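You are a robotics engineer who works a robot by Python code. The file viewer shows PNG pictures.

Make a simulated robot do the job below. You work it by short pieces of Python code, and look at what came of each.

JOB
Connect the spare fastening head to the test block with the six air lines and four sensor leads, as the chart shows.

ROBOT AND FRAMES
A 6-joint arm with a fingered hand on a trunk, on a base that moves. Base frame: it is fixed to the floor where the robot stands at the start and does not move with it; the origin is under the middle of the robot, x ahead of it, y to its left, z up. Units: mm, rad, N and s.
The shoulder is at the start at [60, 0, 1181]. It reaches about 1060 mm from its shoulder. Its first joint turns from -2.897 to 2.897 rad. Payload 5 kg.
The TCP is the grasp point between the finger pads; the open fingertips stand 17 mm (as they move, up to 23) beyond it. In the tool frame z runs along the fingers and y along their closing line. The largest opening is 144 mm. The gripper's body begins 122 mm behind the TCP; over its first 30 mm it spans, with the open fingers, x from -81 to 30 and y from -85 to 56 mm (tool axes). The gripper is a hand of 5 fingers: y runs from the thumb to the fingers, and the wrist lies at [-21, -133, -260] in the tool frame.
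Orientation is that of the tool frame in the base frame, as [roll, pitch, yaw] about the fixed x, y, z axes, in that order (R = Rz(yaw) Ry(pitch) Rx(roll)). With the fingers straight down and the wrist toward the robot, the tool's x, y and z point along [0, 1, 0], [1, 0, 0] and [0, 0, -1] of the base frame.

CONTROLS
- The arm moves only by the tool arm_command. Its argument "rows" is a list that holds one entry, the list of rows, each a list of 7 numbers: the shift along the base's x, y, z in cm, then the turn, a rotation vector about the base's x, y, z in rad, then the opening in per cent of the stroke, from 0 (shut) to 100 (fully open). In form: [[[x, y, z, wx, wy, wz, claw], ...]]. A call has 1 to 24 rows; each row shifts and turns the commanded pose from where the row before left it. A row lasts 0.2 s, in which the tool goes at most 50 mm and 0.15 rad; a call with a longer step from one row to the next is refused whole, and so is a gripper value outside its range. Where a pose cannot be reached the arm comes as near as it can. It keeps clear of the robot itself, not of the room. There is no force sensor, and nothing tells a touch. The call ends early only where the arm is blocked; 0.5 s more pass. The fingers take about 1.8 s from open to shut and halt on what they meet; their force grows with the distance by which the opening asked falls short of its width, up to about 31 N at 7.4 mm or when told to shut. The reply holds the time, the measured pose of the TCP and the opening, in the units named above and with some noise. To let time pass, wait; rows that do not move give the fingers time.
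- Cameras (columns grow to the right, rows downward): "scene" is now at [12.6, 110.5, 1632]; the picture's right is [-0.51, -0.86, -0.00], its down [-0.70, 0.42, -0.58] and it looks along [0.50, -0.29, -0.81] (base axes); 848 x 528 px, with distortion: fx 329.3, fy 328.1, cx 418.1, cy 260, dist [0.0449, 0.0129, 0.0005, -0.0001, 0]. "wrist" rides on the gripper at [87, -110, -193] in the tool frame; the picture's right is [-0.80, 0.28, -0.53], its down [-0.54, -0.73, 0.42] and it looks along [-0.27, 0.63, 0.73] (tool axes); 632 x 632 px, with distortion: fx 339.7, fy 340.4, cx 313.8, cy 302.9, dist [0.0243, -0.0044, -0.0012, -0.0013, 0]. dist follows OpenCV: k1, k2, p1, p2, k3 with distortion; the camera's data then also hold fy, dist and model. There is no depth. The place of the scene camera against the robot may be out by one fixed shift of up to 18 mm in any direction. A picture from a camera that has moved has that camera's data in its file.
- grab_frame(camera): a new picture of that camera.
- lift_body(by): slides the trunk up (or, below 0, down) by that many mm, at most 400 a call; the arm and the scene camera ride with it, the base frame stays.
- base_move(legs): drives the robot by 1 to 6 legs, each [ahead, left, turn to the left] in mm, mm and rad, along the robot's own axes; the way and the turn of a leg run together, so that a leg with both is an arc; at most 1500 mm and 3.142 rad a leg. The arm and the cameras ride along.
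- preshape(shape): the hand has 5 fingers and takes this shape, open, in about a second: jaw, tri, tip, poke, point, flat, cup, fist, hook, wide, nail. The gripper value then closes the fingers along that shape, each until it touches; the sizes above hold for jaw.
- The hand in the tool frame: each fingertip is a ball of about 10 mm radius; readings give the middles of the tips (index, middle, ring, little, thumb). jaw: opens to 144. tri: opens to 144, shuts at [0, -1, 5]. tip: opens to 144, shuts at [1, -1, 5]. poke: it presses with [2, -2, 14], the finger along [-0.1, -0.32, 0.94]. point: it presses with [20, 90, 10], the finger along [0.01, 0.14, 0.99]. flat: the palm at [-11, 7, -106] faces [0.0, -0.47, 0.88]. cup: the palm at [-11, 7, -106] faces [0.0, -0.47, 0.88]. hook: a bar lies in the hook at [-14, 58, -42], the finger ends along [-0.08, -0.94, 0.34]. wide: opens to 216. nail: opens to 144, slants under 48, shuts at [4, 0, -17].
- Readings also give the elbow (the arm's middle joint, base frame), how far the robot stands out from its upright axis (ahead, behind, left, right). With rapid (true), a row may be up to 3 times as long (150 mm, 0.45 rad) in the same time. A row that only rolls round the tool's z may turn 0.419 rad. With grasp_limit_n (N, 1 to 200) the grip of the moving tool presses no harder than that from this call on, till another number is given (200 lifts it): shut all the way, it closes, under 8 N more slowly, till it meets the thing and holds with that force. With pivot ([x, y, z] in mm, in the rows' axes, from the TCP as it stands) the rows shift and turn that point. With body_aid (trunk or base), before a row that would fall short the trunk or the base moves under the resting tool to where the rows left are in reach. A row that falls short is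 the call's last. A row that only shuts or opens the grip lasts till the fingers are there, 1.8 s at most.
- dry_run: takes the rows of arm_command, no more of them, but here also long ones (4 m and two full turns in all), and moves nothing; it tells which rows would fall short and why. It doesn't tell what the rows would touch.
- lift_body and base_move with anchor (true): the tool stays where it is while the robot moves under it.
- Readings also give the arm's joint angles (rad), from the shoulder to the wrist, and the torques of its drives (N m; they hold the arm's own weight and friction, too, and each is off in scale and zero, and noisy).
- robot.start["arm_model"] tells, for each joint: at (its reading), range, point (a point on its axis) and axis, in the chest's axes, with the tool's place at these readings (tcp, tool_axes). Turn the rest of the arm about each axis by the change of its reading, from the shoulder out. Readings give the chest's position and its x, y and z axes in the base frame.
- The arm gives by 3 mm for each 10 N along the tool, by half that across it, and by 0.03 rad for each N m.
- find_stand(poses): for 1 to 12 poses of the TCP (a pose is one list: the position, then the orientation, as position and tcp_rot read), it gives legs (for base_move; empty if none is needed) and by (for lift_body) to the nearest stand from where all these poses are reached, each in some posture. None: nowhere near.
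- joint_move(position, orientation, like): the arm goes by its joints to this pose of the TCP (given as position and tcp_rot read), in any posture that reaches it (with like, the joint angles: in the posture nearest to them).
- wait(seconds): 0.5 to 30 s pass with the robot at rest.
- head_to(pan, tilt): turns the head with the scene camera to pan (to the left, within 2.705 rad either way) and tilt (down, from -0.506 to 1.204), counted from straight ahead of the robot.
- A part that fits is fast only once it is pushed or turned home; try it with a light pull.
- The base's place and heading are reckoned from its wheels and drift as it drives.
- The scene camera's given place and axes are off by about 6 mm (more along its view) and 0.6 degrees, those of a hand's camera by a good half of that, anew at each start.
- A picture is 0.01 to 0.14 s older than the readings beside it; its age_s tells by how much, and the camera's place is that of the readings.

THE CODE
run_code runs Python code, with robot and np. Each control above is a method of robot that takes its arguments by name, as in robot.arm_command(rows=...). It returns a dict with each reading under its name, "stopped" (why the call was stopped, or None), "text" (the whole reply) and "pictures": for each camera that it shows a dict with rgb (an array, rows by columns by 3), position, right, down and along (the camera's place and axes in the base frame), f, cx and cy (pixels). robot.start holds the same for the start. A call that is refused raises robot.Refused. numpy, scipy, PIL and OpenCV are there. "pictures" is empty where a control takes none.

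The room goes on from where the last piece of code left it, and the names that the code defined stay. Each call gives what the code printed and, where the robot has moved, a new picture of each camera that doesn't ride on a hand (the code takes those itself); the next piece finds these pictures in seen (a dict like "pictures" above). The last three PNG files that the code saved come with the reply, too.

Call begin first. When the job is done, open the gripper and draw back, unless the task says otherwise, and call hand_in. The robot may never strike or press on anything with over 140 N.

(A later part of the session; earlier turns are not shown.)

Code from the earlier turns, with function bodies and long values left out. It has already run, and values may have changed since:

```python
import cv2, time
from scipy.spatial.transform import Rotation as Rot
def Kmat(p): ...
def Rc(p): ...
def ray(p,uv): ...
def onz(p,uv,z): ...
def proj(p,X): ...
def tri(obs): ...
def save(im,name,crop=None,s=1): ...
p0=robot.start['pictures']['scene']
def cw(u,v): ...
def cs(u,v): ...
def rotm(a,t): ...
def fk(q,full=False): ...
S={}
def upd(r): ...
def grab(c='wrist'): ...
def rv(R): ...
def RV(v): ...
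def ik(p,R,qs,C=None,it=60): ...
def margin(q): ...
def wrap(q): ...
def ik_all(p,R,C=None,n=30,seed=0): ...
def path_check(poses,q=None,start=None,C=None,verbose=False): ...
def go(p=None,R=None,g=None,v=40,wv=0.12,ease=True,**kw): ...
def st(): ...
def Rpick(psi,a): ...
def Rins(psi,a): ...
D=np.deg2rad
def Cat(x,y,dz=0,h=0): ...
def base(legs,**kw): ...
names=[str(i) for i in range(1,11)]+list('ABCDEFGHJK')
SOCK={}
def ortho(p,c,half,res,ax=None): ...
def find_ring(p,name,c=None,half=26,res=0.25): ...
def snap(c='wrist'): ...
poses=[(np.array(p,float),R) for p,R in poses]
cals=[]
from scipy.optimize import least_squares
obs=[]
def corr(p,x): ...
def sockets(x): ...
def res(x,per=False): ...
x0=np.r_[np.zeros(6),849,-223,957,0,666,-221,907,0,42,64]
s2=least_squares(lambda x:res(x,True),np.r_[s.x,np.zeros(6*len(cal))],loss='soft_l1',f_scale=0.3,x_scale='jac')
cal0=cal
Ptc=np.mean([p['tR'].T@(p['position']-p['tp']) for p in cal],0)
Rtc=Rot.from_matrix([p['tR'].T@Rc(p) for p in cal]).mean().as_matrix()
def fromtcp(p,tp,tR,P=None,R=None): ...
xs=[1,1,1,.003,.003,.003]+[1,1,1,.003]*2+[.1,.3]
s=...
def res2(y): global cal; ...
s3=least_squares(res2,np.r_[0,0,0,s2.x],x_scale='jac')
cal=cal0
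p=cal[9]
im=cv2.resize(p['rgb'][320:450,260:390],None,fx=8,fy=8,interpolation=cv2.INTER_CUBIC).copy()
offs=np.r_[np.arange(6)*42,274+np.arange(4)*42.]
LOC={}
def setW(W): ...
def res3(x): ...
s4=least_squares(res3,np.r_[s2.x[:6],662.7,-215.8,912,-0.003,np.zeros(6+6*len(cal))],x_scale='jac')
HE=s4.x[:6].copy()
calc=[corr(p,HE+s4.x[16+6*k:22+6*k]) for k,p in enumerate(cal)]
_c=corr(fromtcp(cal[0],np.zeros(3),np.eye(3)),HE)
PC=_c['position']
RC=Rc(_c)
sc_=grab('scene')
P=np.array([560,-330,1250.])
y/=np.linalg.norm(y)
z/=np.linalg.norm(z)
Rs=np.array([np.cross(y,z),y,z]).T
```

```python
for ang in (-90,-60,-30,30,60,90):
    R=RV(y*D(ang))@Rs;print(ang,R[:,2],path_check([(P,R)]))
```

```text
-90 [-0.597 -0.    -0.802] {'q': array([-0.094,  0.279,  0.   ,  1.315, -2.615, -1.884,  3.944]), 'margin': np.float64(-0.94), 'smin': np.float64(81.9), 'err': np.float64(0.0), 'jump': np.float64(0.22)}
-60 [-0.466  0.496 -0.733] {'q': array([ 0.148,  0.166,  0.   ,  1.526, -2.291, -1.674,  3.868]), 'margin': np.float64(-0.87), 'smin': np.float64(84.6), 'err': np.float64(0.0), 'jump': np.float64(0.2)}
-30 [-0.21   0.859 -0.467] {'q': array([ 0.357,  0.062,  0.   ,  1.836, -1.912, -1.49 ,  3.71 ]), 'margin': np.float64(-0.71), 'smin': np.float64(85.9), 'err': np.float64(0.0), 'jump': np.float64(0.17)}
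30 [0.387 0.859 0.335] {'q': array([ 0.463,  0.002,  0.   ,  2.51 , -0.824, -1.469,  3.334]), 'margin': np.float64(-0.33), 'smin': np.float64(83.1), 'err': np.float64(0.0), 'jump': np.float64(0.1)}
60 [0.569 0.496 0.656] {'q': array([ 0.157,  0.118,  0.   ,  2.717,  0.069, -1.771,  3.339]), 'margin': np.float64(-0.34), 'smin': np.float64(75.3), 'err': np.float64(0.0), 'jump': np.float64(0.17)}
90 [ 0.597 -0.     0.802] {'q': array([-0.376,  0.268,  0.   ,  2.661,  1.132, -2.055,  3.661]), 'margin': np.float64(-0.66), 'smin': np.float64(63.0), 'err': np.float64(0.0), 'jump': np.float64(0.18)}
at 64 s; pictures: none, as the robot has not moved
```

```python
P=np.array([420,-250,1330.]);y=-(P-sc_['position']);y/=np.linalg.norm(y);z=np.array([0,1,0.]);z-=y*(z@y);z/=np.linalg.norm(z);Rs=np.array([np.cross(y,z),y,z]).T
for ang in (-60,-30,0,30,60):
    R=RV(y*D(ang))@Rs;print(ang,R[:,2],path_check([(np.array([560,-450,1250.]),Rins(D(30),D(35))),(P,R)]))
```

```text
-60 [0.548 0.5   0.671] {'q': array([ 0.239,  0.589,  0.   ,  2.377, -0.255, -3.16 ,  0.324]), 'margin': np.float64(-0.3), 'smin': np.float64(2.9), 'err': np.float64(296.7), 'jump': np.float64(0.53)}
-30 [0.32  0.866 0.384] {'q': array([ 0.314,  0.393,  0.   ,  2.241,  0.222, -3.38 ,  1.381]), 'margin': np.float64(-0.52), 'smin': np.float64(0.7), 'err': np.float64(174.2), 'jump': np.float64(0.42)}
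0 [ 0.007  1.    -0.005] {'q': array([ 0.295,  0.351,  0.   ,  1.915, -0.275, -3.209,  1.463]), 'margin': np.float64(-0.35), 'smin': np.float64(4.8), 'err': np.float64(163.6), 'jump': np.float64(0.45)}
30 [-0.308  0.866 -0.394] {'q': array([ 0.177,  0.404,  0.   ,  1.562, -0.677, -2.917,  1.584]), 'margin': np.float64(-0.45), 'smin': np.float64(13.4), 'err': np.float64(163.6), 'jump': np.float64(0.41)}
60 [-0.541  0.5   -0.676] {'q': array([ 0.013,  0.546,  0.   ,  1.107, -0.791, -3.198,  1.968]), 'margin': np.float64(-0.34), 'smin': np.float64(6.6), 'err': np.float64(264.3), 'jump': np.float64(0.44)}
at 64 s; pictures: none, as the robot has not moved
```

```python
ps=[(np.array([560,-450,1250.]),Rins(D(20),D(35))),(np.array([450,-250,1330.]),Rins(D(45),D(35))),(np.array([450,-200,1300.]),Rins(D(70),D(60)))]
print(path_check(ps,verbose=True))
hv=[]
for p,R in ps:
    go(p,R);upd(robot.wait(seconds=0.5));hv.append(snap('scene'))
out=[]
for h in hv[1:]:
    uv=proj(h,h['tp']+h['tR']@[-20,0,-70]);x0_,y0_=int(uv[0]-90),int(max(uv[1]-90,0))
    im=cv2.resize(h['rgb'][y0_:y0_+180,x0_:x0_+180],None,fx=5,fy=5,interpolation=cv2.INTER_CUBIC).copy()
    for F in S['r']['fingertips']:
        u=proj(h,h['tp']+h['tR']@F);cv2.circle(im,tuple(np.round((u-[x0_,y0_]+.5)*5).astype(int)),4,(255,0,0),-1)
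    out.append(im);print(x0_,y0_)
save(np.hstack(out),'a.png')
```

```text
[ 0.632  0.01   0.     1.946 -1.481 -1.845  0.572] 0.62 121.7 0.0
[ 0.289 -0.272  0.     2.024 -1.368 -2.102  0.84 ] 0.54 115.9 0.0
[-0.074  0.067  0.     1.586 -1.496 -2.444  1.279] 0.42 80.5 0.0
{'q': array([-0.074,  0.067,  0.   ,  1.586, -1.496, -2.444,  1.279]), 'margin': np.float64(0.42), 'smin': np.float64(73.9), 'err': np.float64(0.0), 'jump': np.float64(0.17)}
313 79
265 81
at 74 s; pictures: scene, a.png
```

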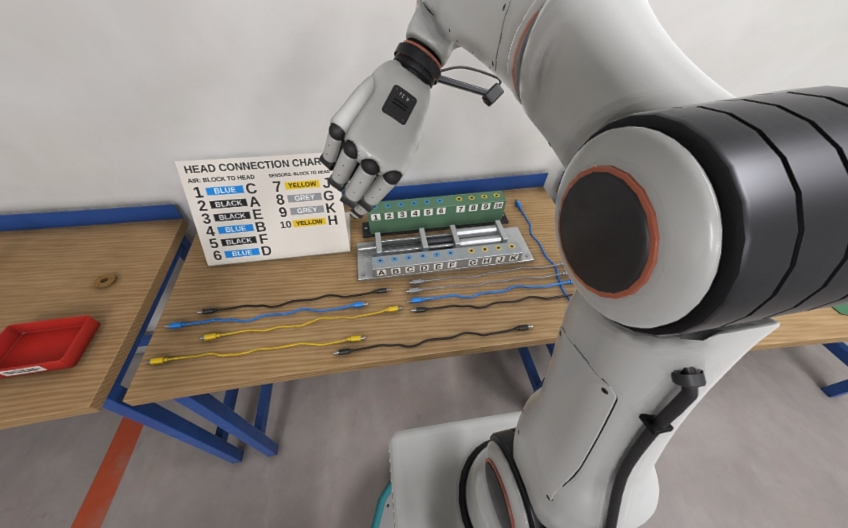

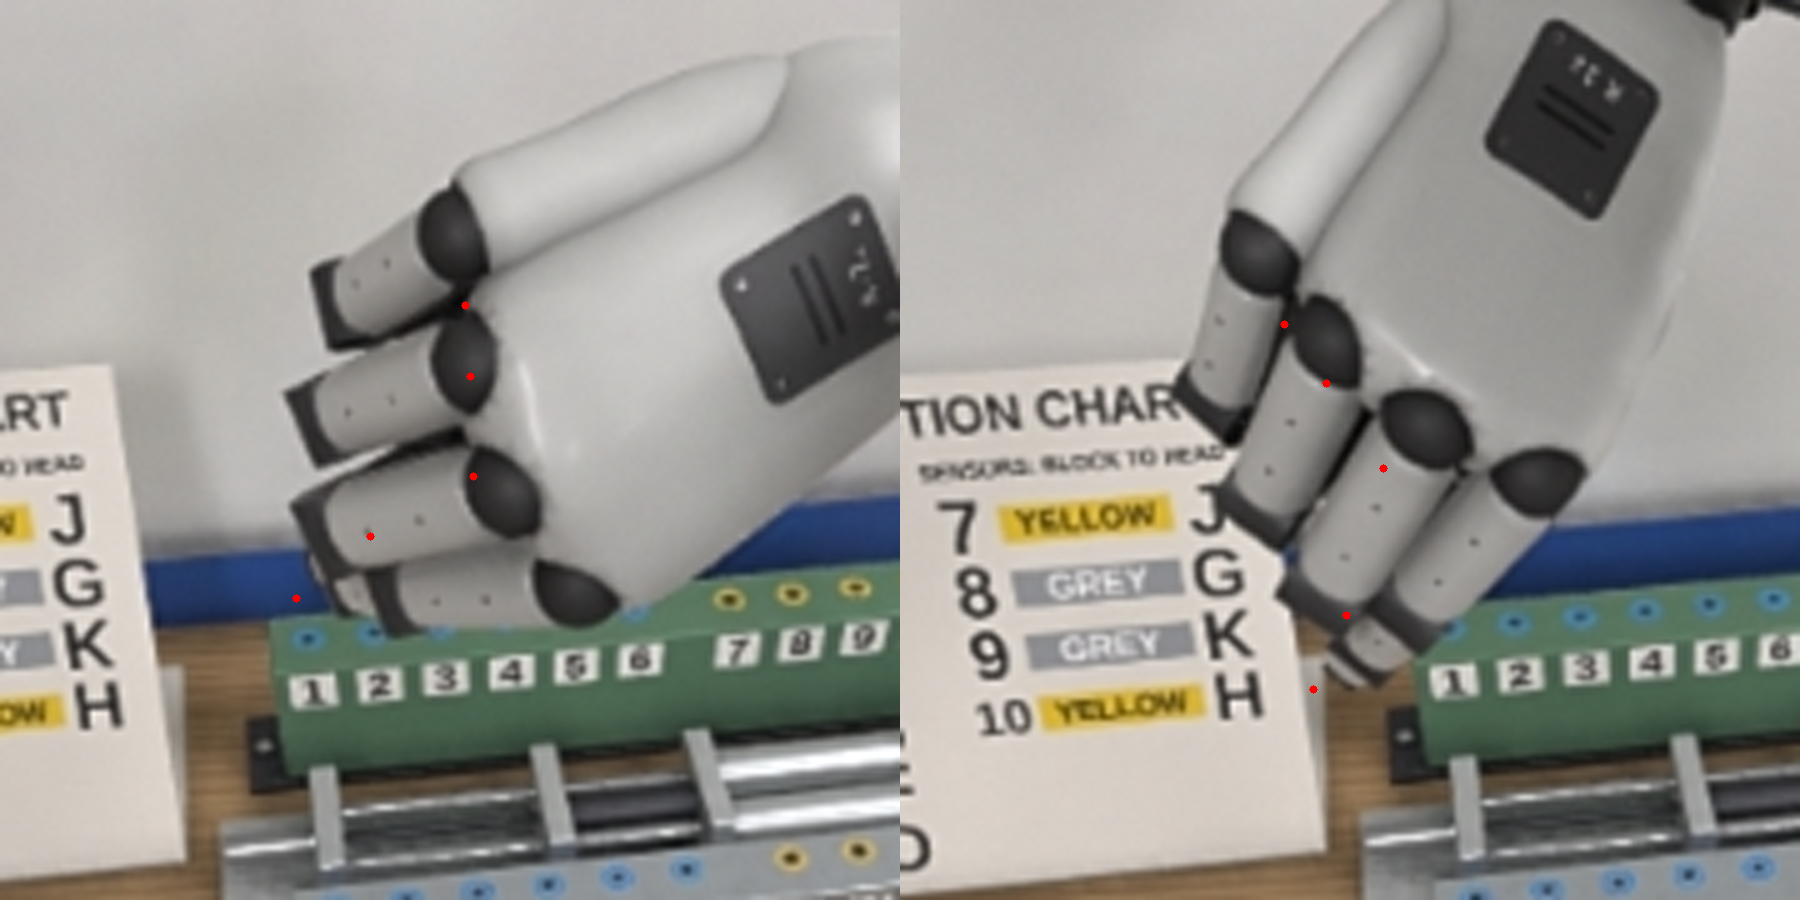

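```python
def intool(h):
    q=dict(h);q['position']=h['tR'].T@(h['position']-h['tp']);q['right'],q['down'],q['along']=(h['tR'].T@Rc(h)).T;return q
h1,h2=intool(hv[1]),intool(hv[2])
def c1(u,v): return (313+(u+.5)/5-.5,79+(v+.5)/5-.5)
def c2(u,v): return (265+(u-900+.5)/5-.5,81+(v+.5)/5-.5)
for n,a,b in [('lf pip outer',(310,270),(1175,392)),('lf pip in',(330,347),(1232,443)),('rf pip outer',(285,395),(1218,505)),('mf pip outer',(291,502),(1278,592)),('lf knuckle',(452,232),(1259,252)),('ff knuckle',(573,594),(1535,481)),('ff tip',(350,612),(1340,680))]:
    print(n,tri([(h1,c1(*a)),(h2,c2(*b))]))
cam=corr(fromtcp(cal[0],hv[2]['tp'],hv[2]['tR']),HE);print('wrist cam in scene',proj(hv[2],cam['position']))
sc=cals[-1]
for n in ['1','6','7','10','A','F','G','K']:
    f=find_ring(sc,n);print(n,None if f is None else f[1]-SOCK[n])
print(onz(sc,[(207,266),(349,251),(128,404),(625,334),(200,216),(545,187)],861))
print(tri([(sc,(175.5,161.5)),(p0,(161.5,147))]),tri([(sc,(337,152.5)),(p0,(329,102))]))
```

```text
lf pip outer (array([-74.691, -10.309, -44.734]), [array([2.4, 0.9]), array([-2.3,  0.4])])
lf pip in (array([-54.92 ,  -6.148, -42.079]), [array([2.6, 1. ]), array([-2.6,  0.5])])
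rf pip outer (array([-50.023,   6.76 , -30.105]), [array([2.4, 0.9]), array([-2.4,  0.5])])
mf pip outer (array([-23.822,  15.859, -19.675]), [array([2.4, 0.8]), array([-2.4,  0.5])])
lf knuckle (array([ -67.158,   -6.827, -104.094]), [array([2.8, 1. ]), array([-2.7,  0.6])])
ff knuckle (array([  23.652,   10.043, -100.811]), [array([1.9, 0.6]), array([-1.8,  0.5])])
ff tip (array([ 9.655, 12.561, -3.446]), [array([-2.5, -0.5]), array([ 2.4, -0.9])])
wrist cam in scene [481.45  106.135]
1 None
6 None
7 None
10 None
A None
F None
G None
K None
[[ 781.379  290.525  861.   ]
 [ 780.895 -133.175  861.   ]
 [ 388.081  345.197  861.   ]
 [ 378.24  -837.594  861.   ]
 [1024.785  372.49   861.   ]
 [1008.517 -888.232  861.   ]]
(array([ 938.487,  288.528, 1119.15 ]), [array([0.2, 0.6]), array([-0.5, -0.7])]) (array([ 942.407, -141.059, 1115.234]), [array([-0., -0.]), array([0., 0.])])
at 74 s; pictures: none, as the robot has not moved
```

```python
def look(c='wrist',wait=0.5):
    if wait: upd(robot.wait(seconds=wait))
    p=snap(c)
    if c!='wrist': return p
    g=corr(p,HE);P2=S['p']+S['R']@PC;R2=S['R']@RC
    g['position']=0.65*g['position']+0.35*P2
    R=Rc(g);R=RV(0.35*rv(R2@R.T))@R;g['right'],g['down'],g['along']=R.T
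    g['tR']=R@RC.T;g['tp']=g['position']-g['tR']@PC;g['tips']=np.array(S['r']['fingertips']);g['width']=S['w']
    return g
a0=D(30)
ps=[(np.array([560,-450,1200.]),Rins(D(30),D(60))),(np.array([560,-400,1050.]),Rpick(D(110),a0)),(np.array([545,-360,920.]),Rpick(D(100),a0))]
print(path_check(ps,verbose=True))
for p,R in ps: go(p,R,g=22)
v1=look();save(v1,'w.png',s=2)
go([520,-330,930],Rpick(D(135),a0));v2=look();save(v2,'b.png',s=2)
save(np.hstack([ortho(v,[545,-290,869],(70,90),0.2)[0] for v in (v1,v2)]),'a.png')
```

```text
[ 0.471  0.229  0.     1.634 -1.74  -2.018  0.985] 0.84 102.3 0.0
[ 0.445  0.281  0.     2.022 -1.795 -1.137  2.158] 0.54 118.4 0.0
[ 0.368  0.438  0.     2.243 -1.396 -0.83   1.641] 0.32 84.4 0.0
{'q': array([ 0.368,  0.438,  0.   ,  2.243, -1.396, -0.83 ,  1.641]), 'margin': np.float64(0.32), 'smin': np.float64(83.9), 'err': np.float64(0.0), 'jump': np.float64(0.12)}
at 86 s; pictures: scene, w.png, b.png, a.png
```

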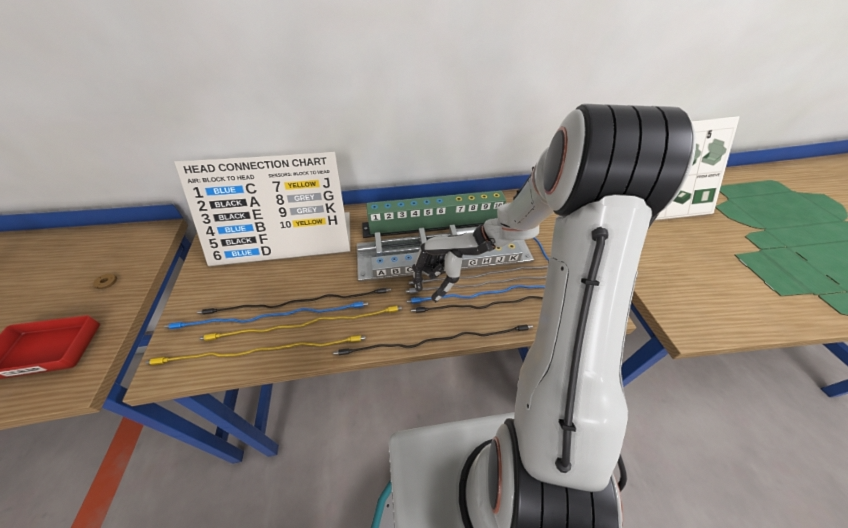

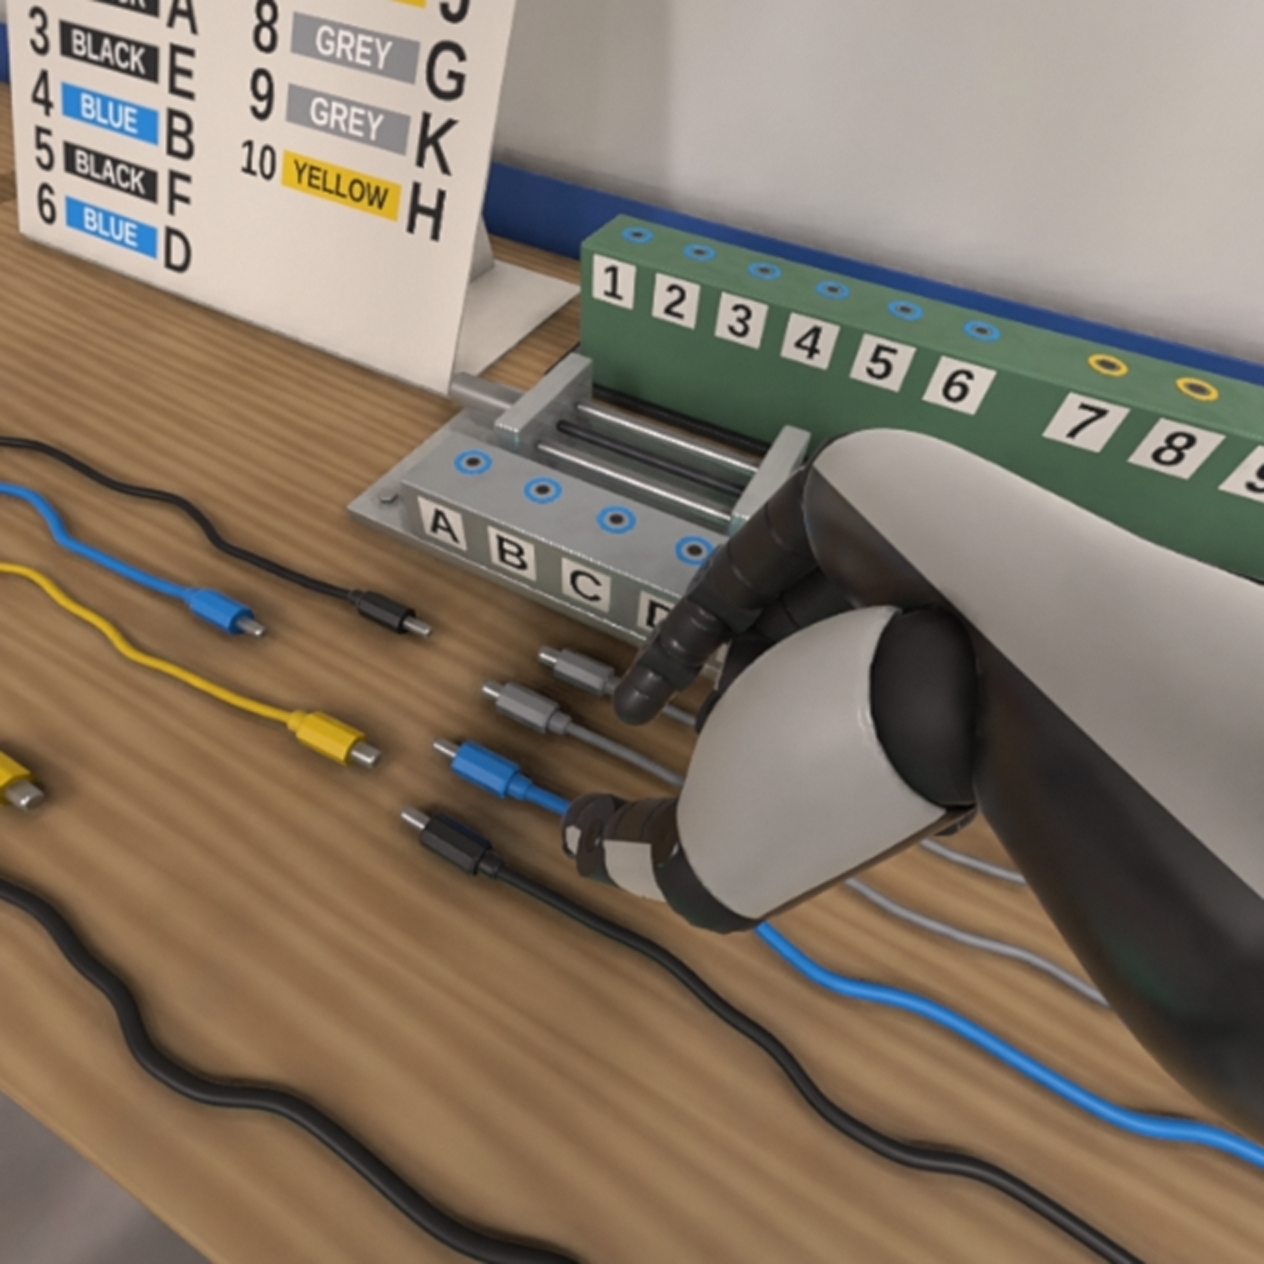

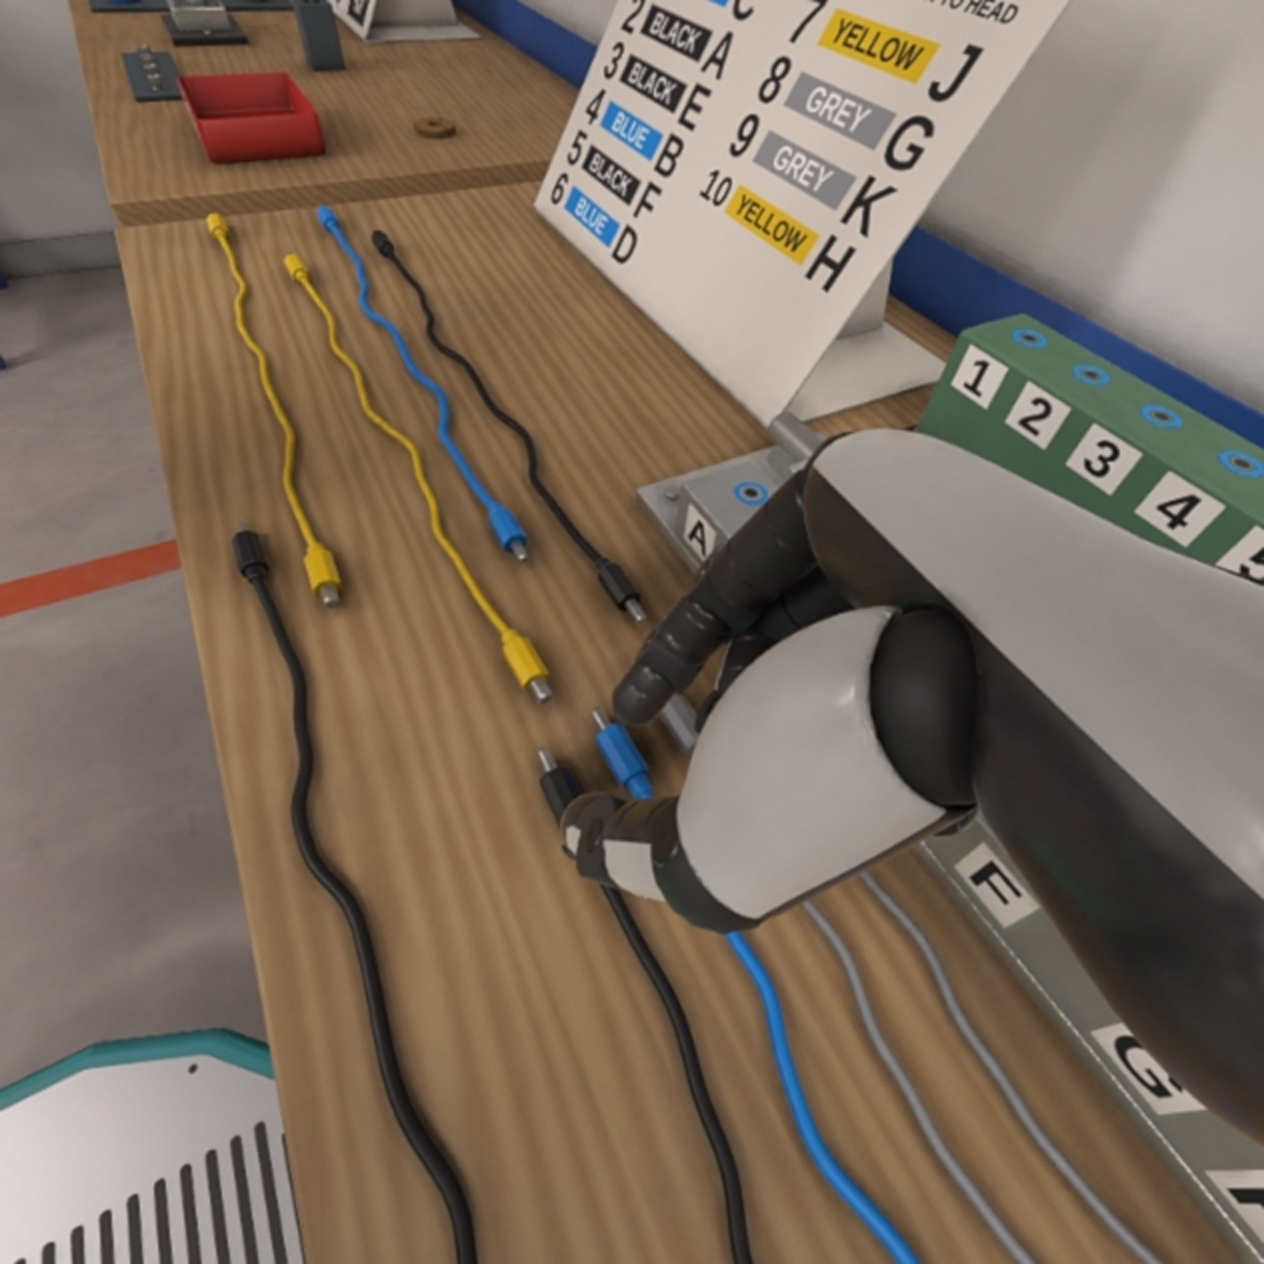

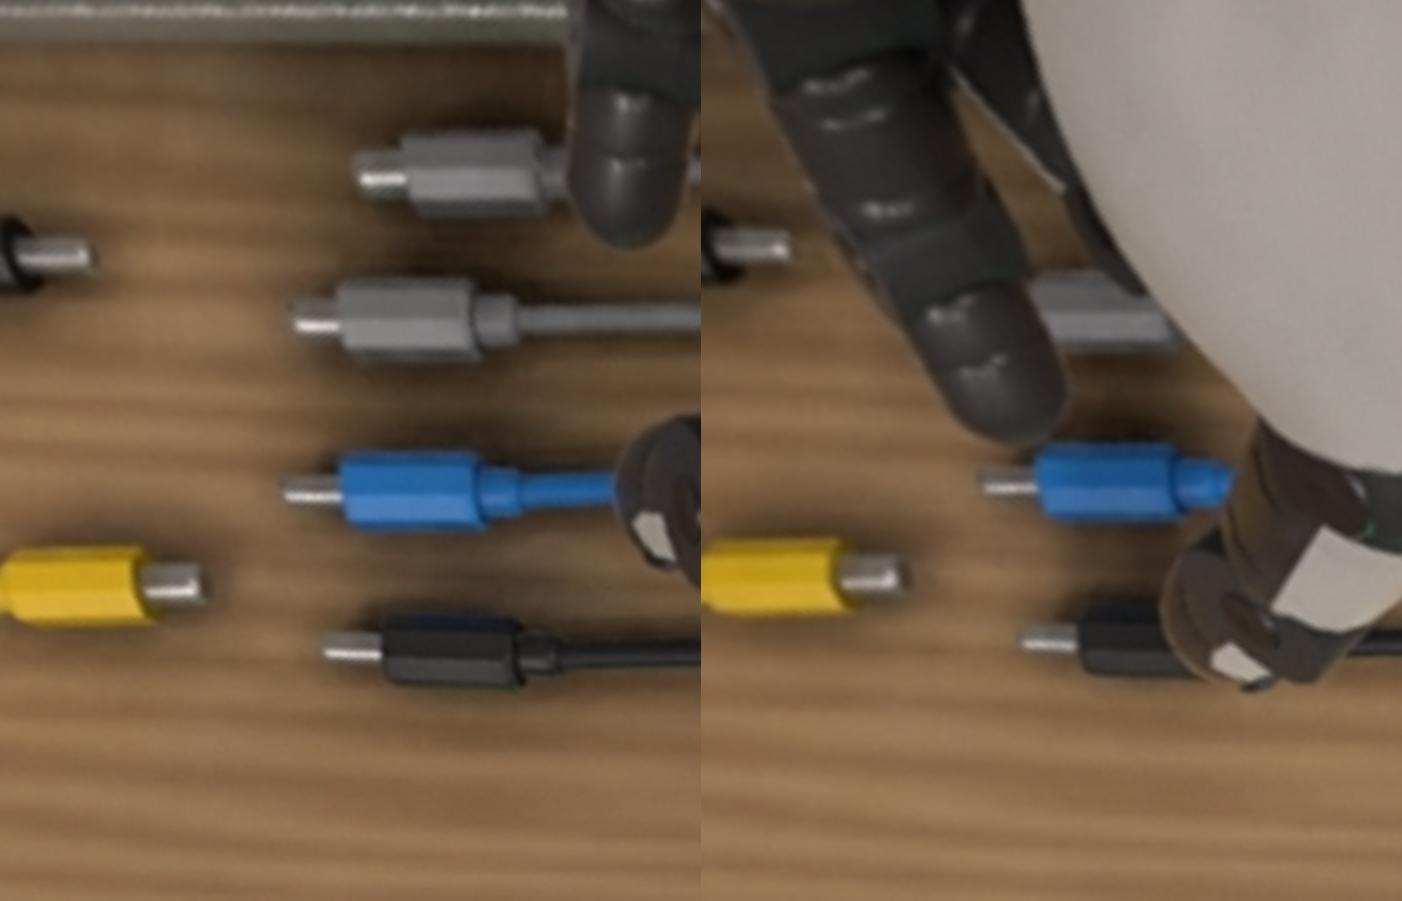

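```python
from scipy.ndimage import map_coordinates
from scipy.optimize import minimize
DIM={'air':dict(ra=7.0,Lb=26,rp=3.0,Lp=14,rb=4.5,Lr=8),'sen':dict(ra=7.0,Lb=26,rp=4.0,Lp=12,rb=4.5,Lr=8)}
# plug frame: origin = centre of the body's front face, x toward the pin tip, flats face +-y, +-z
def plug_edges(P,R,camp,dm,step=1.5):
    c=R.T@(camp-P);ra,Lb,rp,Lp=dm['ra'],dm['Lb'],dm['rp'],dm['Lp']
    an=np.arange(8)*np.pi/4;nrm=np.c_[np.zeros(8),np.cos(an),np.sin(an)];vis=(nrm@c-ra)>0
    rv_=ra/np.cos(np.pi/8);V=np.c_[np.zeros(8),np.cos(an+np.pi/8),np.sin(an+np.pi/8)]*rv_
    pts=[];tan=[];wt=[];ex=np.array([1.,0,0])
    def seg(a,b,w,m=0.12):
        n=max(int(np.linalg.norm(b-a)/step),2)
        for t in np.linspace(m,1-m,n): pts.append(a+(b-a)*t);tan.append((b-a)/np.linalg.norm(b-a));wt.append(w)
    for k in range(8):
        a,b=vis[k],vis[(k+1)%8]
        if a!=b: seg(V[k],V[k]-Lb*ex,1,0.06)
        elif a and b: seg(V[k],V[k]-Lb*ex,0.5,0.06)
        if vis[k] or c[0]>0: seg(V[k-1],V[k],1 if (vis[k]!=(c[0]>0)) else 0.5,0.2)
        if vis[k] or c[0]<-Lb: seg(V[k-1]-Lb*ex,V[k]-Lb*ex,0.7 if (vis[k]!=(c[0]<-Lb)) else 0.4,0.2)
    u=c*[0,1,1];dist=np.linalg.norm(u);u/=dist;v=np.cross(ex,u)
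    s0=max(1.0,-c[0]/dist*ra+1)
    for sg in (1,-1):
        seg(sg*v*rp+s0*ex,sg*v*rp+(Lp-1.2)*ex,1.5,0.02)
    sg=-1 if c[0]>Lp else 1
    for t in np.linspace(-0.8,0.8,5):
        pts.append(Lp*ex+(rp-0.5)*(sg*u*np.cos(t)+v*np.sin(t)));tan.append(-sg*u*np.sin(t)+v*np.cos(t));wt.append(1.2)
    return np.array(pts)@R.T+P,np.array(tan)@R.T,np.array(wt)
def grads(p,sig):
    key='_g%.2f'%sig
    if key not in p:
        f=np.sqrt(p['rgb'].astype(np.float32)/255)*255
        from scipy.ndimage import gaussian_filter
        p[key]=(gaussian_filter(f,(sig,sig,0),order=(0,1,0)),gaussian_filter(f,(sig,sig,0),order=(1,0,0)))
    return p[key]
def escore(p,X,T,wt,sig):
    uv=proj(p,np.r_[X,X+0.1*T]);n=len(X);t=uv[n:]-uv[:n];uv=uv[:n];t/=np.linalg.norm(t,axis=1)[:,None]+1e-9
    gx,gy=grads(p,sig);g=np.zeros(n)
    for ch in range(3):
        a=map_coordinates(gx[...,ch],[uv[:,1],uv[:,0]],order=1);b=map_coordinates(gy[...,ch],[uv[:,1],uv[:,0]],order=1)
        g+=(a*t[:,1]-b*t[:,0])**2
    g=np.sqrt(g)*sig
    return np.sum(wt*np.log1p(g/6))
def plug_local(P,R,camp,dm):
    X,T,w=plug_edges(P,R,camp,dm);return (X-P)@R,T@R,w
def Rflat(psi,roll=0,pitch=0): return RV([0,0,psi])@RV([0,pitch,0])@RV([roll,0,0])
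def draw(p,P,R,dm,s=8,half=45,extra=None):
    uv0=proj(p,P-5*R[:,0]);x0,y0=int(uv0[0]-half),int(uv0[1]-half)
    M=np.array([[s,0,-(x0-.5)*s-.5],[0,s,-(y0-.5)*s-.5]],float)
    im=cv2.warpAffine(p['rgb'],M,(2*half*s,2*half*s),flags=cv2.INTER_CUBIC)
    im=(255*(im/255.)**0.75).astype(np.uint8)
    X,T,w=plug_edges(P,R,p['position'],dm)
    for u in proj(p,X): cv2.circle(im,tuple(np.round((u-[x0,y0]+.5)*s-.5).astype(int)),1,(255,0,0),-1)
    if extra is not None:
        for u in np.atleast_2d(proj(p,extra)): cv2.circle(im,tuple(np.round((u-[x0,y0]+.5)*s-.5).astype(int)),1,(0,255,0),-1)
    return im
def fit_flat(views,x,y,psi,dm,z=None,freez=False,freedim=False,search=0):
    z=S.get('zt',861)+dm['ra'] if z is None else z
    th=np.array([x,y,psi*20,z]);keys=['ra','Lb','rp','Lp']
    if search:
        L=[plug_local(np.array([x,y,z]),Rflat(psi),v['position'],dm) for v in views];best=[]
        for dp in (-0.2,-0.1,0,0.1,0.2):
            R=Rflat(psi+dp)
            for dx in np.arange(-search,search+.1,1.5):
                for dy in np.arange(-search,search+.1,1.5):
                    P=np.array([x+dx,y+dy,z]);best.append((sum(escore(v,l[0]@R.T+P,l[1]@R.T,l[2],1.2) for v,l in zip(views,L)),x+dx,y+dy,(psi+dp)*20,z))
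        th=np.array(max(best)[1:])
    if freedim: th=np.r_[th,[dm[k] for k in keys]]
    for sig in (1.2,0.6,0.6):
        L=[plug_local(np.array([th[0],th[1],th[3]]),Rflat(th[2]/20),v['position'],dm) for v in views]
        def f(t):
            P=np.array([t[0],t[1],t[3] if freez else z]);R=Rflat(t[2]/20)
            if freedim:
                d=dict(dm,**dict(zip(keys,t[4:])));tot=0
                for v in views:
                    X,T,w=plug_edges(P,R,v['position'],d);tot+=escore(v,X,T,w,sig)/w.sum()*100
                return -tot
            return -sum(escore(v,l[0]@R.T+P,l[1]@R.T,l[2],sig) for v,l in zip(views,L))+(0 if freez else (t[3]-z)**2)
        o=minimize(f,th,method='Nelder-Mead',options=dict(initial_simplex=np.vstack([th,th+np.eye(len(th))*0.6]),xatol=0.02,fatol=0.02,maxfev=900));th=o.x
    return np.array([th[0],th[1],th[3] if freez else z]),th[2]/20,th[4:],-o.fun
def refine(p,minsc=0.8,half=22,verbose=False,use=None):
    # camera pose from the rings (known W) with a prior
    oo=[]
    for n in (use or names):
        d=SOCK[n]-p['position']
        if -d[2]/np.linalg.norm(d)<0.2: continue
        f=find_ring(p,n,half=half)
        if f and f[2]>minsc: oo.append((n,f[0]))
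    if len(oo)<2: return p,[]
    X=np.array([SOCK[o[0]] for o in oo]);U=np.array([o[1] for o in oo])
    s=least_squares(lambda e:np.r_[(proj(corr(p,e),X)-U).ravel()/0.1,e/np.array([.6,.6,.6,.0015,.0015,.0015])],np.zeros(6),x_scale=[1,1,1,.003,.003,.003],loss='soft_l1',f_scale=2)
    if verbose: print([o[0] for o in oo],s.x*[1,1,1,1e3,1e3,1e3],np.abs(s.fun[:-6]).max()*0.1)
    return corr(p,s.x),oo
v1r,_=refine(v1,verbose=True);v2r,_=refine(v2,verbose=True)
t0=time.time()
for nm,kind,x,y,psi,vs in [('blue','air',537,-289,90,[v1r,v2r,calc[5],calc[7]]),('yel','sen',518,-248,-90,[v1r,v2r,calc[5],calc[7]]),('grey','sen',571,-289,90,[v1r,calc[5],calc[7]]),('blk','air',505,-297,90,[v1r,calc[5],calc[6]])]:
    P,ps_,_,sc0=fit_flat(vs[:1],x,y,D(psi),DIM[kind],search=3)
    P,ps_,dd,sc0=fit_flat(vs,P[0],P[1],ps_,DIM[kind],freez=True,freedim=True)
    print(nm,P,np.rad2deg(ps_),dd,sc0,time.time()-t0)
    if nm in('blue','yel'): save(np.hstack([draw(v,P,Rflat(ps_),dict(DIM[kind],**dict(zip(['ra','Lb','rp','Lp'],dd))),s=5) for v in vs]),nm+'.png')
```

```text
['1', '2', '3', '4', '5', '6', '7', '8', 'A', 'B', 'C', 'D'] [ 0.327 -0.476  1.006  1.645  0.086  0.615] 0.0963749139787069
['1', '2', '3', 'A'] [-0.085  0.232 -0.33   0.041  0.813  0.376] 0.03545618271073181
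blue [ 539.145 -289.296  867.032] 89.29461151395611 [ 6.857 26.107  2.714 12.522] 436.46539932689905 12.240567445755005
yel [ 520.242 -245.648  867.339] -88.23264343725606 [ 6.864 25.504  3.681 11.2  ] 410.6470489226652 20.563841342926025
grey [ 572.7   -288.646  867.24 ] 92.20895754529649 [ 6.576 25.749  1.057 10.739] 298.8933594575365 28.110376119613647
blk [ 506.898 -297.98   867.87 ] 87.44404923812316 [ 6.526 25.646  2.648 13.69 ] 302.95851378217816 33.92232155799866
at 86 s; pictures: blue.png, yel.png
```

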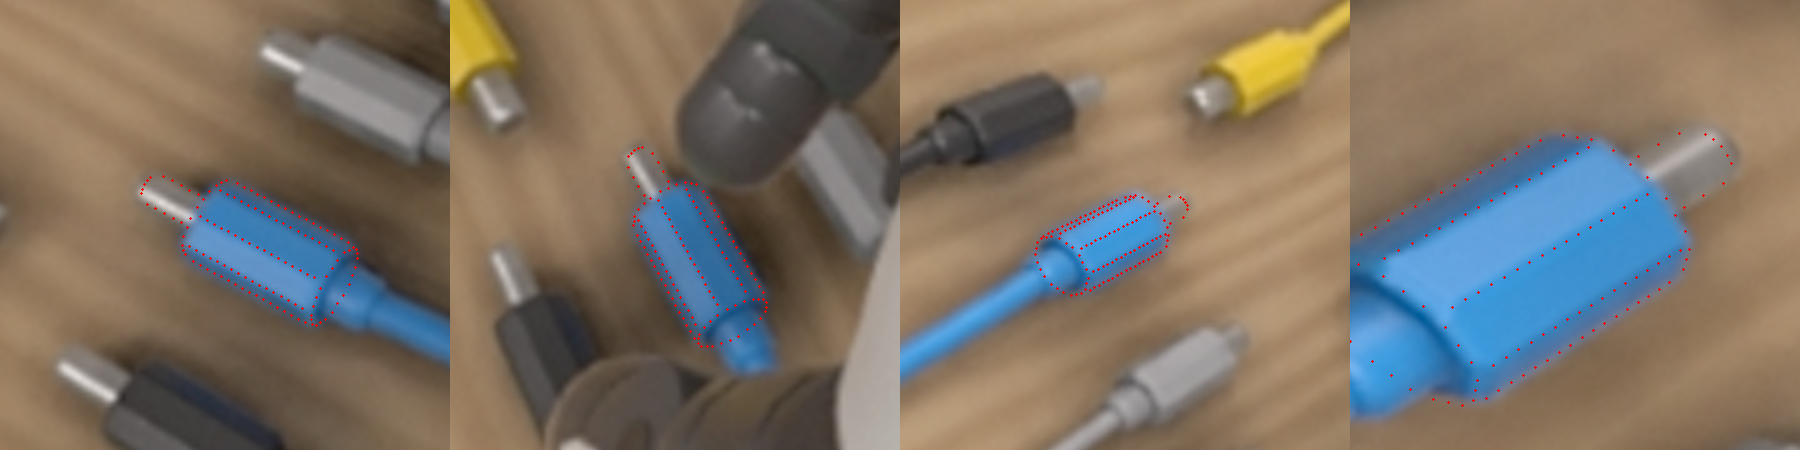

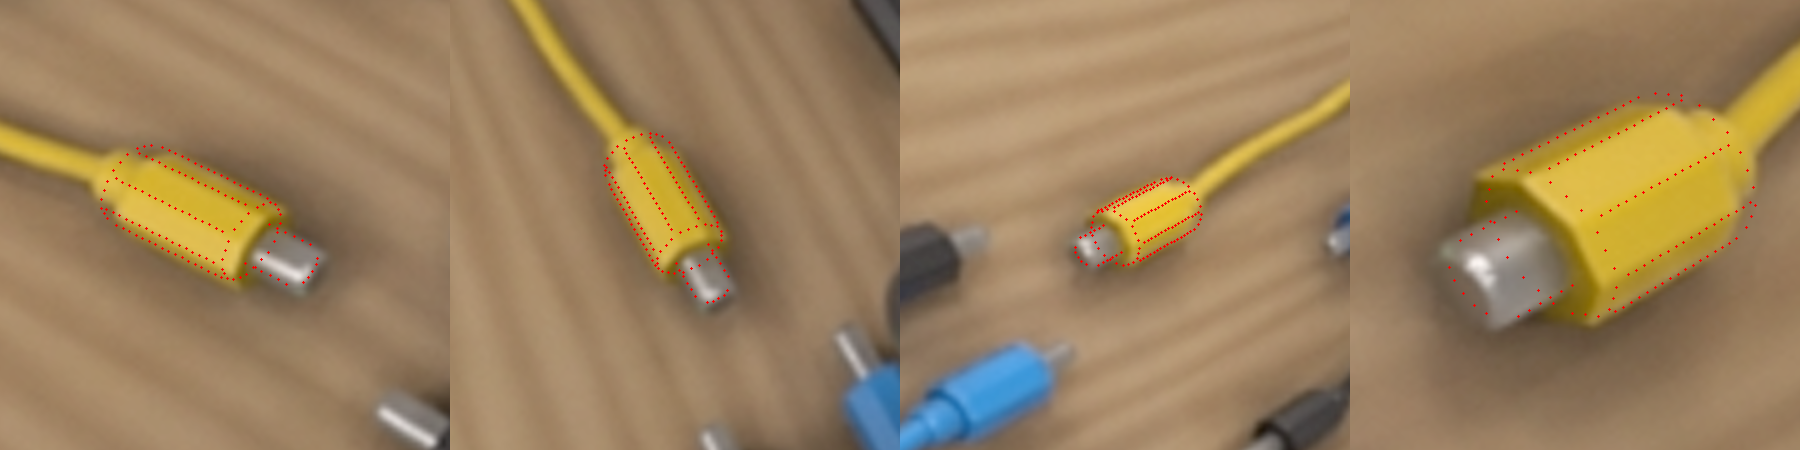

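```python
S['zt']=860.4
for k in DIM: DIM[k]['ra']=6.9
DIM['air'].update(rp=2.85,Lp=13.5);DIM['sen'].update(rp=3.85,Lp=11.5)
def fit_flat2(v,x,y,psi,dm,search=6,z=None):
    vs=v if isinstance(v,list) else [v]
    P,ps_,_,sc=fit_flat(vs,x,y,psi,dm,z=z,search=search)
    R=Rflat(ps_);L=[plug_local(P,R,w['position'],dm) for w in vs];ss=np.arange(-10,10.1,0.5)
    e=[sum(escore(w,l[0]@R.T+P+s*R[:,0],l[1]@R.T,l[2],0.7) for w,l in zip(vs,L)) for s in ss];s=ss[np.argmax(e)]
    if abs(s)>0.6:
        P=P+s*R[:,0];P,ps_,_,sc=fit_flat(vs,P[0],P[1],ps_,dm,z=z)
    return P,ps_,sc
P,ps_,sc=fit_flat2([v1r,v2r,calc[5],calc[7]],520.2,-248,D(-88),DIM['sen'],search=0)
print(P,ps_,fit_flat([v1r,v2r,calc[5],calc[7]],P[0],P[1],ps_,DIM['sen'],freez=True,freedim=True))
print(onz(v2r,(258,271),867.3))
FP=np.array([0.3,-0.8,5.6])
def pickpose(P,psi,h=0,a=None,back=15,hc=9.7):
    R=Rpick(psi,a0 if a is None else a);c=np.array([P[0]-back*np.cos(psi),P[1]-back*np.sin(psi),S['zt']+hc+h])
    return c-R@FP,R
Pb=onz(v2r,(256,269),867.3);Pb,psb,sc=fit_flat2([v1r,v2r],Pb[0],Pb[1],D(-90),DIM['air']);print(Pb,np.rad2deg(psb))
ps=[(np.array([520,-300,1020.]),Rpick(D(150),a0)),(np.array([520,-200,1020.]),Rpick(D(210),a0)),pickpose(Pb,psb,120),pickpose(Pb,psb,45),pickpose(Pb,psb,0)]
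print(path_check(ps,verbose=True))
```

```text
[ 520.261 -248.48   867.3  ] -1.5432460171092863 (array([ 520.392, -248.263,  867.039]), np.float64(-1.5377175707917812), array([ 6.823, 25.5  ,  3.836, 11.202]), np.float64(427.3715121459637))
[ 549.214 -155.075  867.3  ]
[ 548.15 -153.57  867.3 ] -90.94925514056096
[ 0.2    0.472  0.     1.821 -1.884 -1.479  2.061] 0.74 123.6 0.0
[-0.216  0.825  0.     1.227 -1.901 -2.174  2.126] 0.69 78.2 0.0
[-0.567  1.112  0.     0.777 -1.858 -2.85   2.049] 0.01 20.1 0.0
[-0.567  1.218  0.     0.769 -2.106 -2.566  1.801] 0.3 34.6 0.0
[-0.567  1.3    0.     0.728 -2.176 -2.477  1.731] 0.39 35.6 0.0
{'q': array([-0.567,  1.3  ,  0.   ,  0.728, -2.176, -2.477,  1.731]), 'margin': np.float64(0.01), 'smin': np.float64(20.1), 'err': np.float64(0.0), 'jump': np.float64(0.12)}
at 86 s; pictures: none, as the robot has not moved
```

```python
def Ry_ik(p,R,C):
    best=None
    for seed in ([0,0.8,0,1.5,-2.3,-2.0,1.6],[0.4,0.6,0,2.0,-1.3,-1.0,1.6],[0.2,0.6,0,1.8,-1.3,-1.0,0]):
        q,e,s=ik(p,R,seed,C)
        if e<0.5 and q[5]<0 and (best is None or margin(q)>margin(best[0])): best=(q,s)
    return best
def stands(poses,ys,x=2,dz=0):
    for y in ys:
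        o=[Ry_ik(p,R,Cat(x,y,dz)) for p,R in poses]
        print(y,[None if b is None else (round(float(margin(b[0])),2),round(b[1])) for b in o],None if o[-1] is None else o[-1][0])
for dz in (0,-100):
    stands([pickpose(Pb,psb,80),pickpose(Pb,psb,0)],range(-350,-50,50),dz=dz)
```

```text
-350 [(0.37, 47), (0.54, 51)] [-0.526  1.215  0.     0.897 -2.32  -2.32   1.58 ]
-300 [(0.51, 62), (0.41, 65)] [-0.463  1.131  0.     1.06  -2.453 -2.183  1.443]
-250 [(0.4, 72), (0.3, 75)] [-0.397  1.068  0.     1.183 -2.56  -2.082  1.337]
-200 [(0.3, 80), (0.21, 82)] [-0.326  1.021  0.     1.276 -2.653 -2.002  1.246]
-150 [(0.21, 86), (0.12, 87)] [-0.252  0.985  0.     1.347 -2.739 -1.937  1.166]
-100 [(0.12, 90), (0.04, 91)] [-0.175  0.96   0.     1.397 -2.82  -1.884  1.092]
-350 [(-0.11, 14), (0.31, 44)] [-0.526  1.053  0.     0.941 -2.151 -2.551  1.746]
-300 [(0.18, 41), (0.46, 59)] [-0.463  0.967  0.     1.098 -2.311 -2.4    1.577]
-250 [(0.32, 56), (0.43, 71)] [-0.397  0.901  0.     1.217 -2.433 -2.293  1.449]
-200 [(0.42, 66), (0.33, 79)] [-0.326  0.851  0.     1.309 -2.537 -2.21   1.342]
-150 [(0.37, 74), (0.23, 85)] [-0.252  0.812  0.     1.378 -2.629 -2.142  1.246]
-100 [(0.27, 80), (0.15, 89)] [-0.175  0.785  0.     1.428 -2.715 -2.085  1.158]
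at 86 s; pictures: none, as the robot has not moved
```

```python
def seq(ps,g=None,check=True,**kw):
    if check:
        c=path_check(ps)
        if c['margin']<0.04 or c['err']>1 or c['smin']<20: print('BAD PATH',c);raise RuntimeError('path')
    for p,R in ps:
        r=go(p,R,g=g,**kw)
        if r['stopped']: raise RuntimeError('stopped')
go([520,-330,1030],Rpick(D(150),a0),g=16)
base([[0,108,0]])
seq([(np.array([520,-200,1000.]),Rpick(D(210),a0)),pickpose(Pb,psb,100),pickpose(Pb,psb,45)])
v=look();st()
Pb,psb,sc=fit_flat2(v,Pb[0],Pb[1],psb,DIM['air'],search=9);print(Pb,np.rad2deg(psb),sc)
save(v,'w.png');save(draw(v,Pb,Rflat(psb),DIM['air']),'a.png')
```

```text
[0.4, -274.0, 0.001]
p [ 549.1 -136.4  920.3] err [ 1.451 -0.901  0.5  ] rerr [0.004 0.003 0.002] w 24.2 q [-0.424  1.019  0.     1.143 -2.452 -2.225  1.431] t 96.2
[ 550.06  -149.422  867.3  ] -80.25338846723034 70.51976016825884
at 96 s; pictures: scene, w.png, a.png
```

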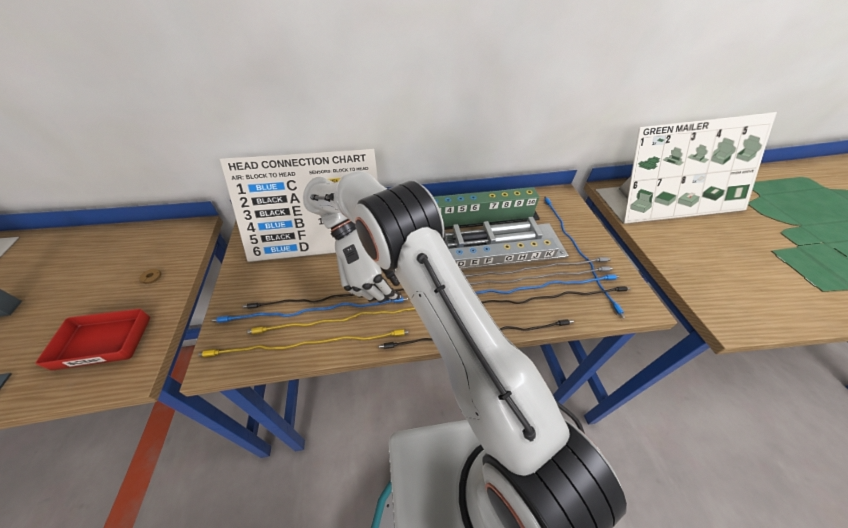

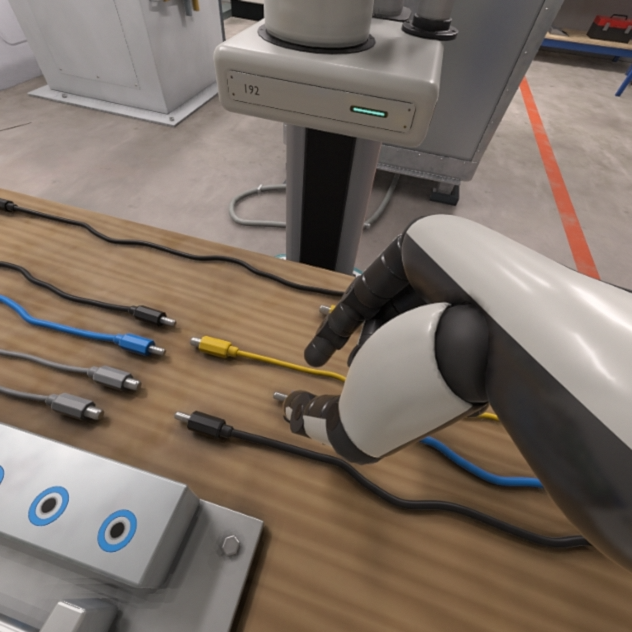

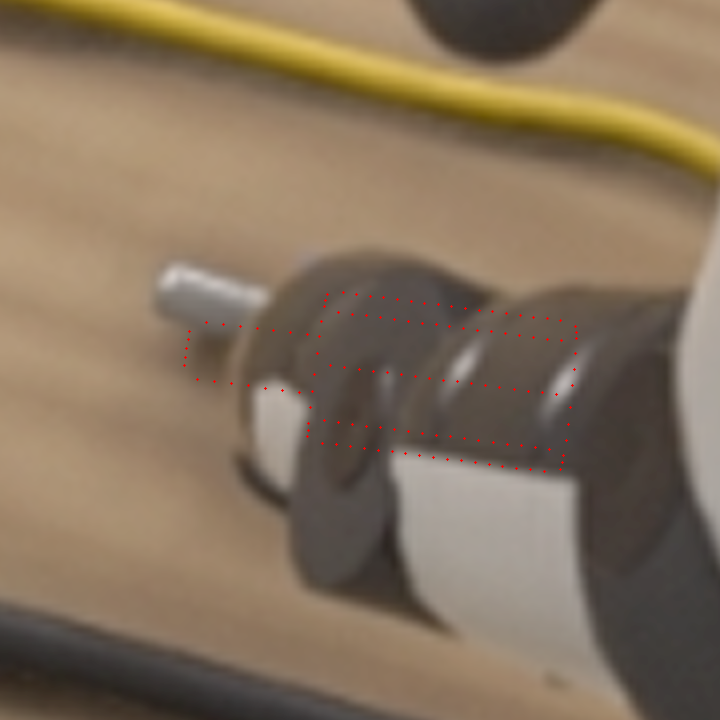

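```python
Pb=np.array([545,-152,867.3]);psb=D(-91)
seq([pickpose(Pb,psb,28,back=60)])
v=look();st()
Pb,psb,sc=fit_flat2(v,Pb[0],Pb[1],psb,DIM['air'],search=9);print(Pb,np.rad2deg(psb),sc)
for n in 'AB':
    f=find_ring(v,n);print(n,None if f is None else f[1]-SOCK[n])
save(draw(v,Pb,Rflat(psb),DIM['air']),'a.png')
```

```text
p [547.4 -89.8 901.9] err [ 2.099 -0.864 -0.9  ] rerr [0.004 0.003 0.002] w 24.2 q [-0.485  1.11   0.     1.018 -2.365 -2.29   1.524] t 97.5
[ 546.894 -153.401  867.3  ] -90.25643128736688 123.71603964408483
A [-1.101  3.077  0.   ]
B None
at 97 s; pictures: scene, a.png
```

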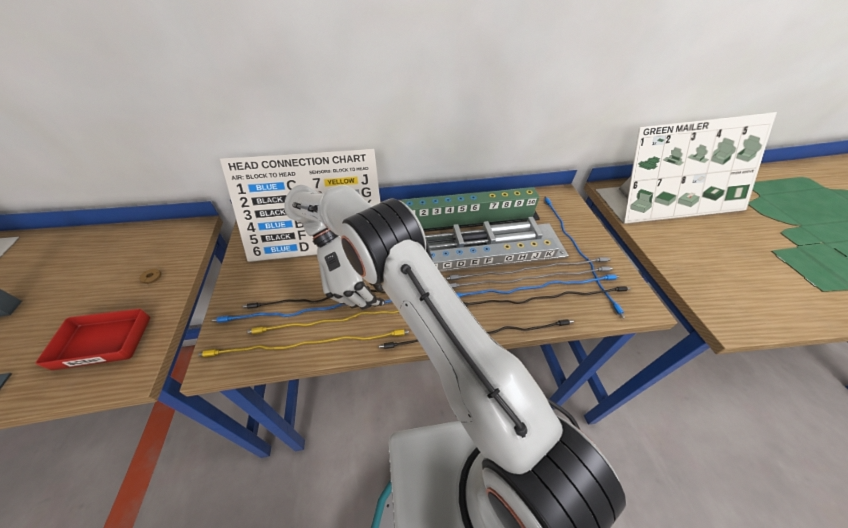

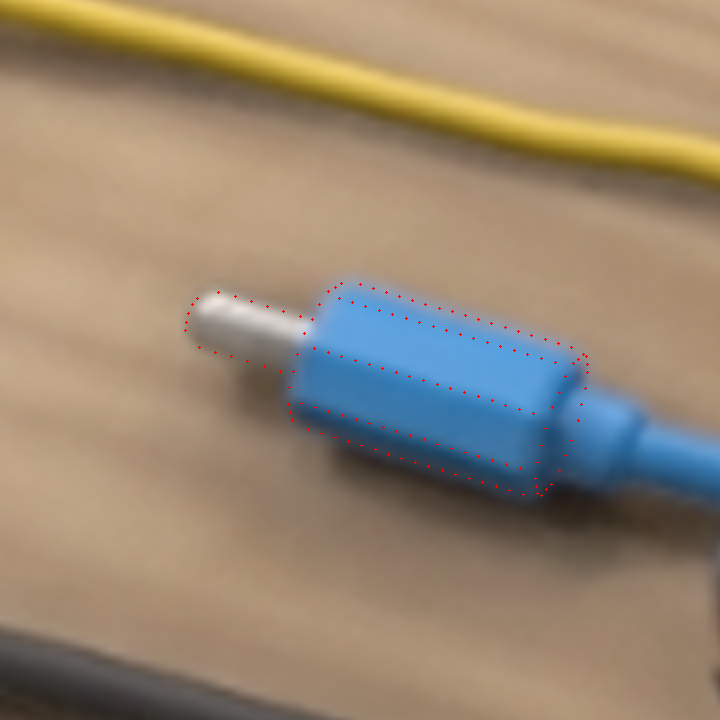

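```python
S['b']=np.zeros(3);S['br']=np.zeros(3)
def gob(p,R,**kw): return go(np.array(p)-S['b'],RV(-S['br'])@R,**kw)
def learn(v,k=0.7):
    S['b']+=k*((v['tp']-S['pc'])-S['b']);S['br']+=k*(rv(v['tR']@S['Rc'].T)-S['br'])
learn(v,1)
gob(*pickpose(Pb,psb,22),v=20)
for h in (12,5,1.5):
    gob(*pickpose(Pb,psb,h),v=6);v=look();print(h,v['tp']-pickpose(Pb,psb,h)[0],S['r']['joint torques']);learn(v,0.5)
print(v['tips'])
save(draw(v,Pb,Rflat(psb),DIM['air']),'a.png')
```

```text
12 [-1.089 -0.697  0.227] [-2.92, -28.0, -1.13, -13.6, -0.59, -2.53, 0.42]
5 [-0.988 -0.593  0.048] [-2.83, -28.62, -1.1, -13.86, -0.54, -2.53, 0.37]
1.5 [-0.288  1.309  1.897] [-2.88, -26.88, -0.72, -12.56, -0.43, -2.04, 0.27]
[[  0.6  21.9   6.2]
 [-13.3  -4.6 -67.5]
 [-35.2 -10.3 -78.3]
 [-52.5 -12.  -87.4]
 [  1.7 -22.2   3.7]]
at 102 s; pictures: scene, a.png
```

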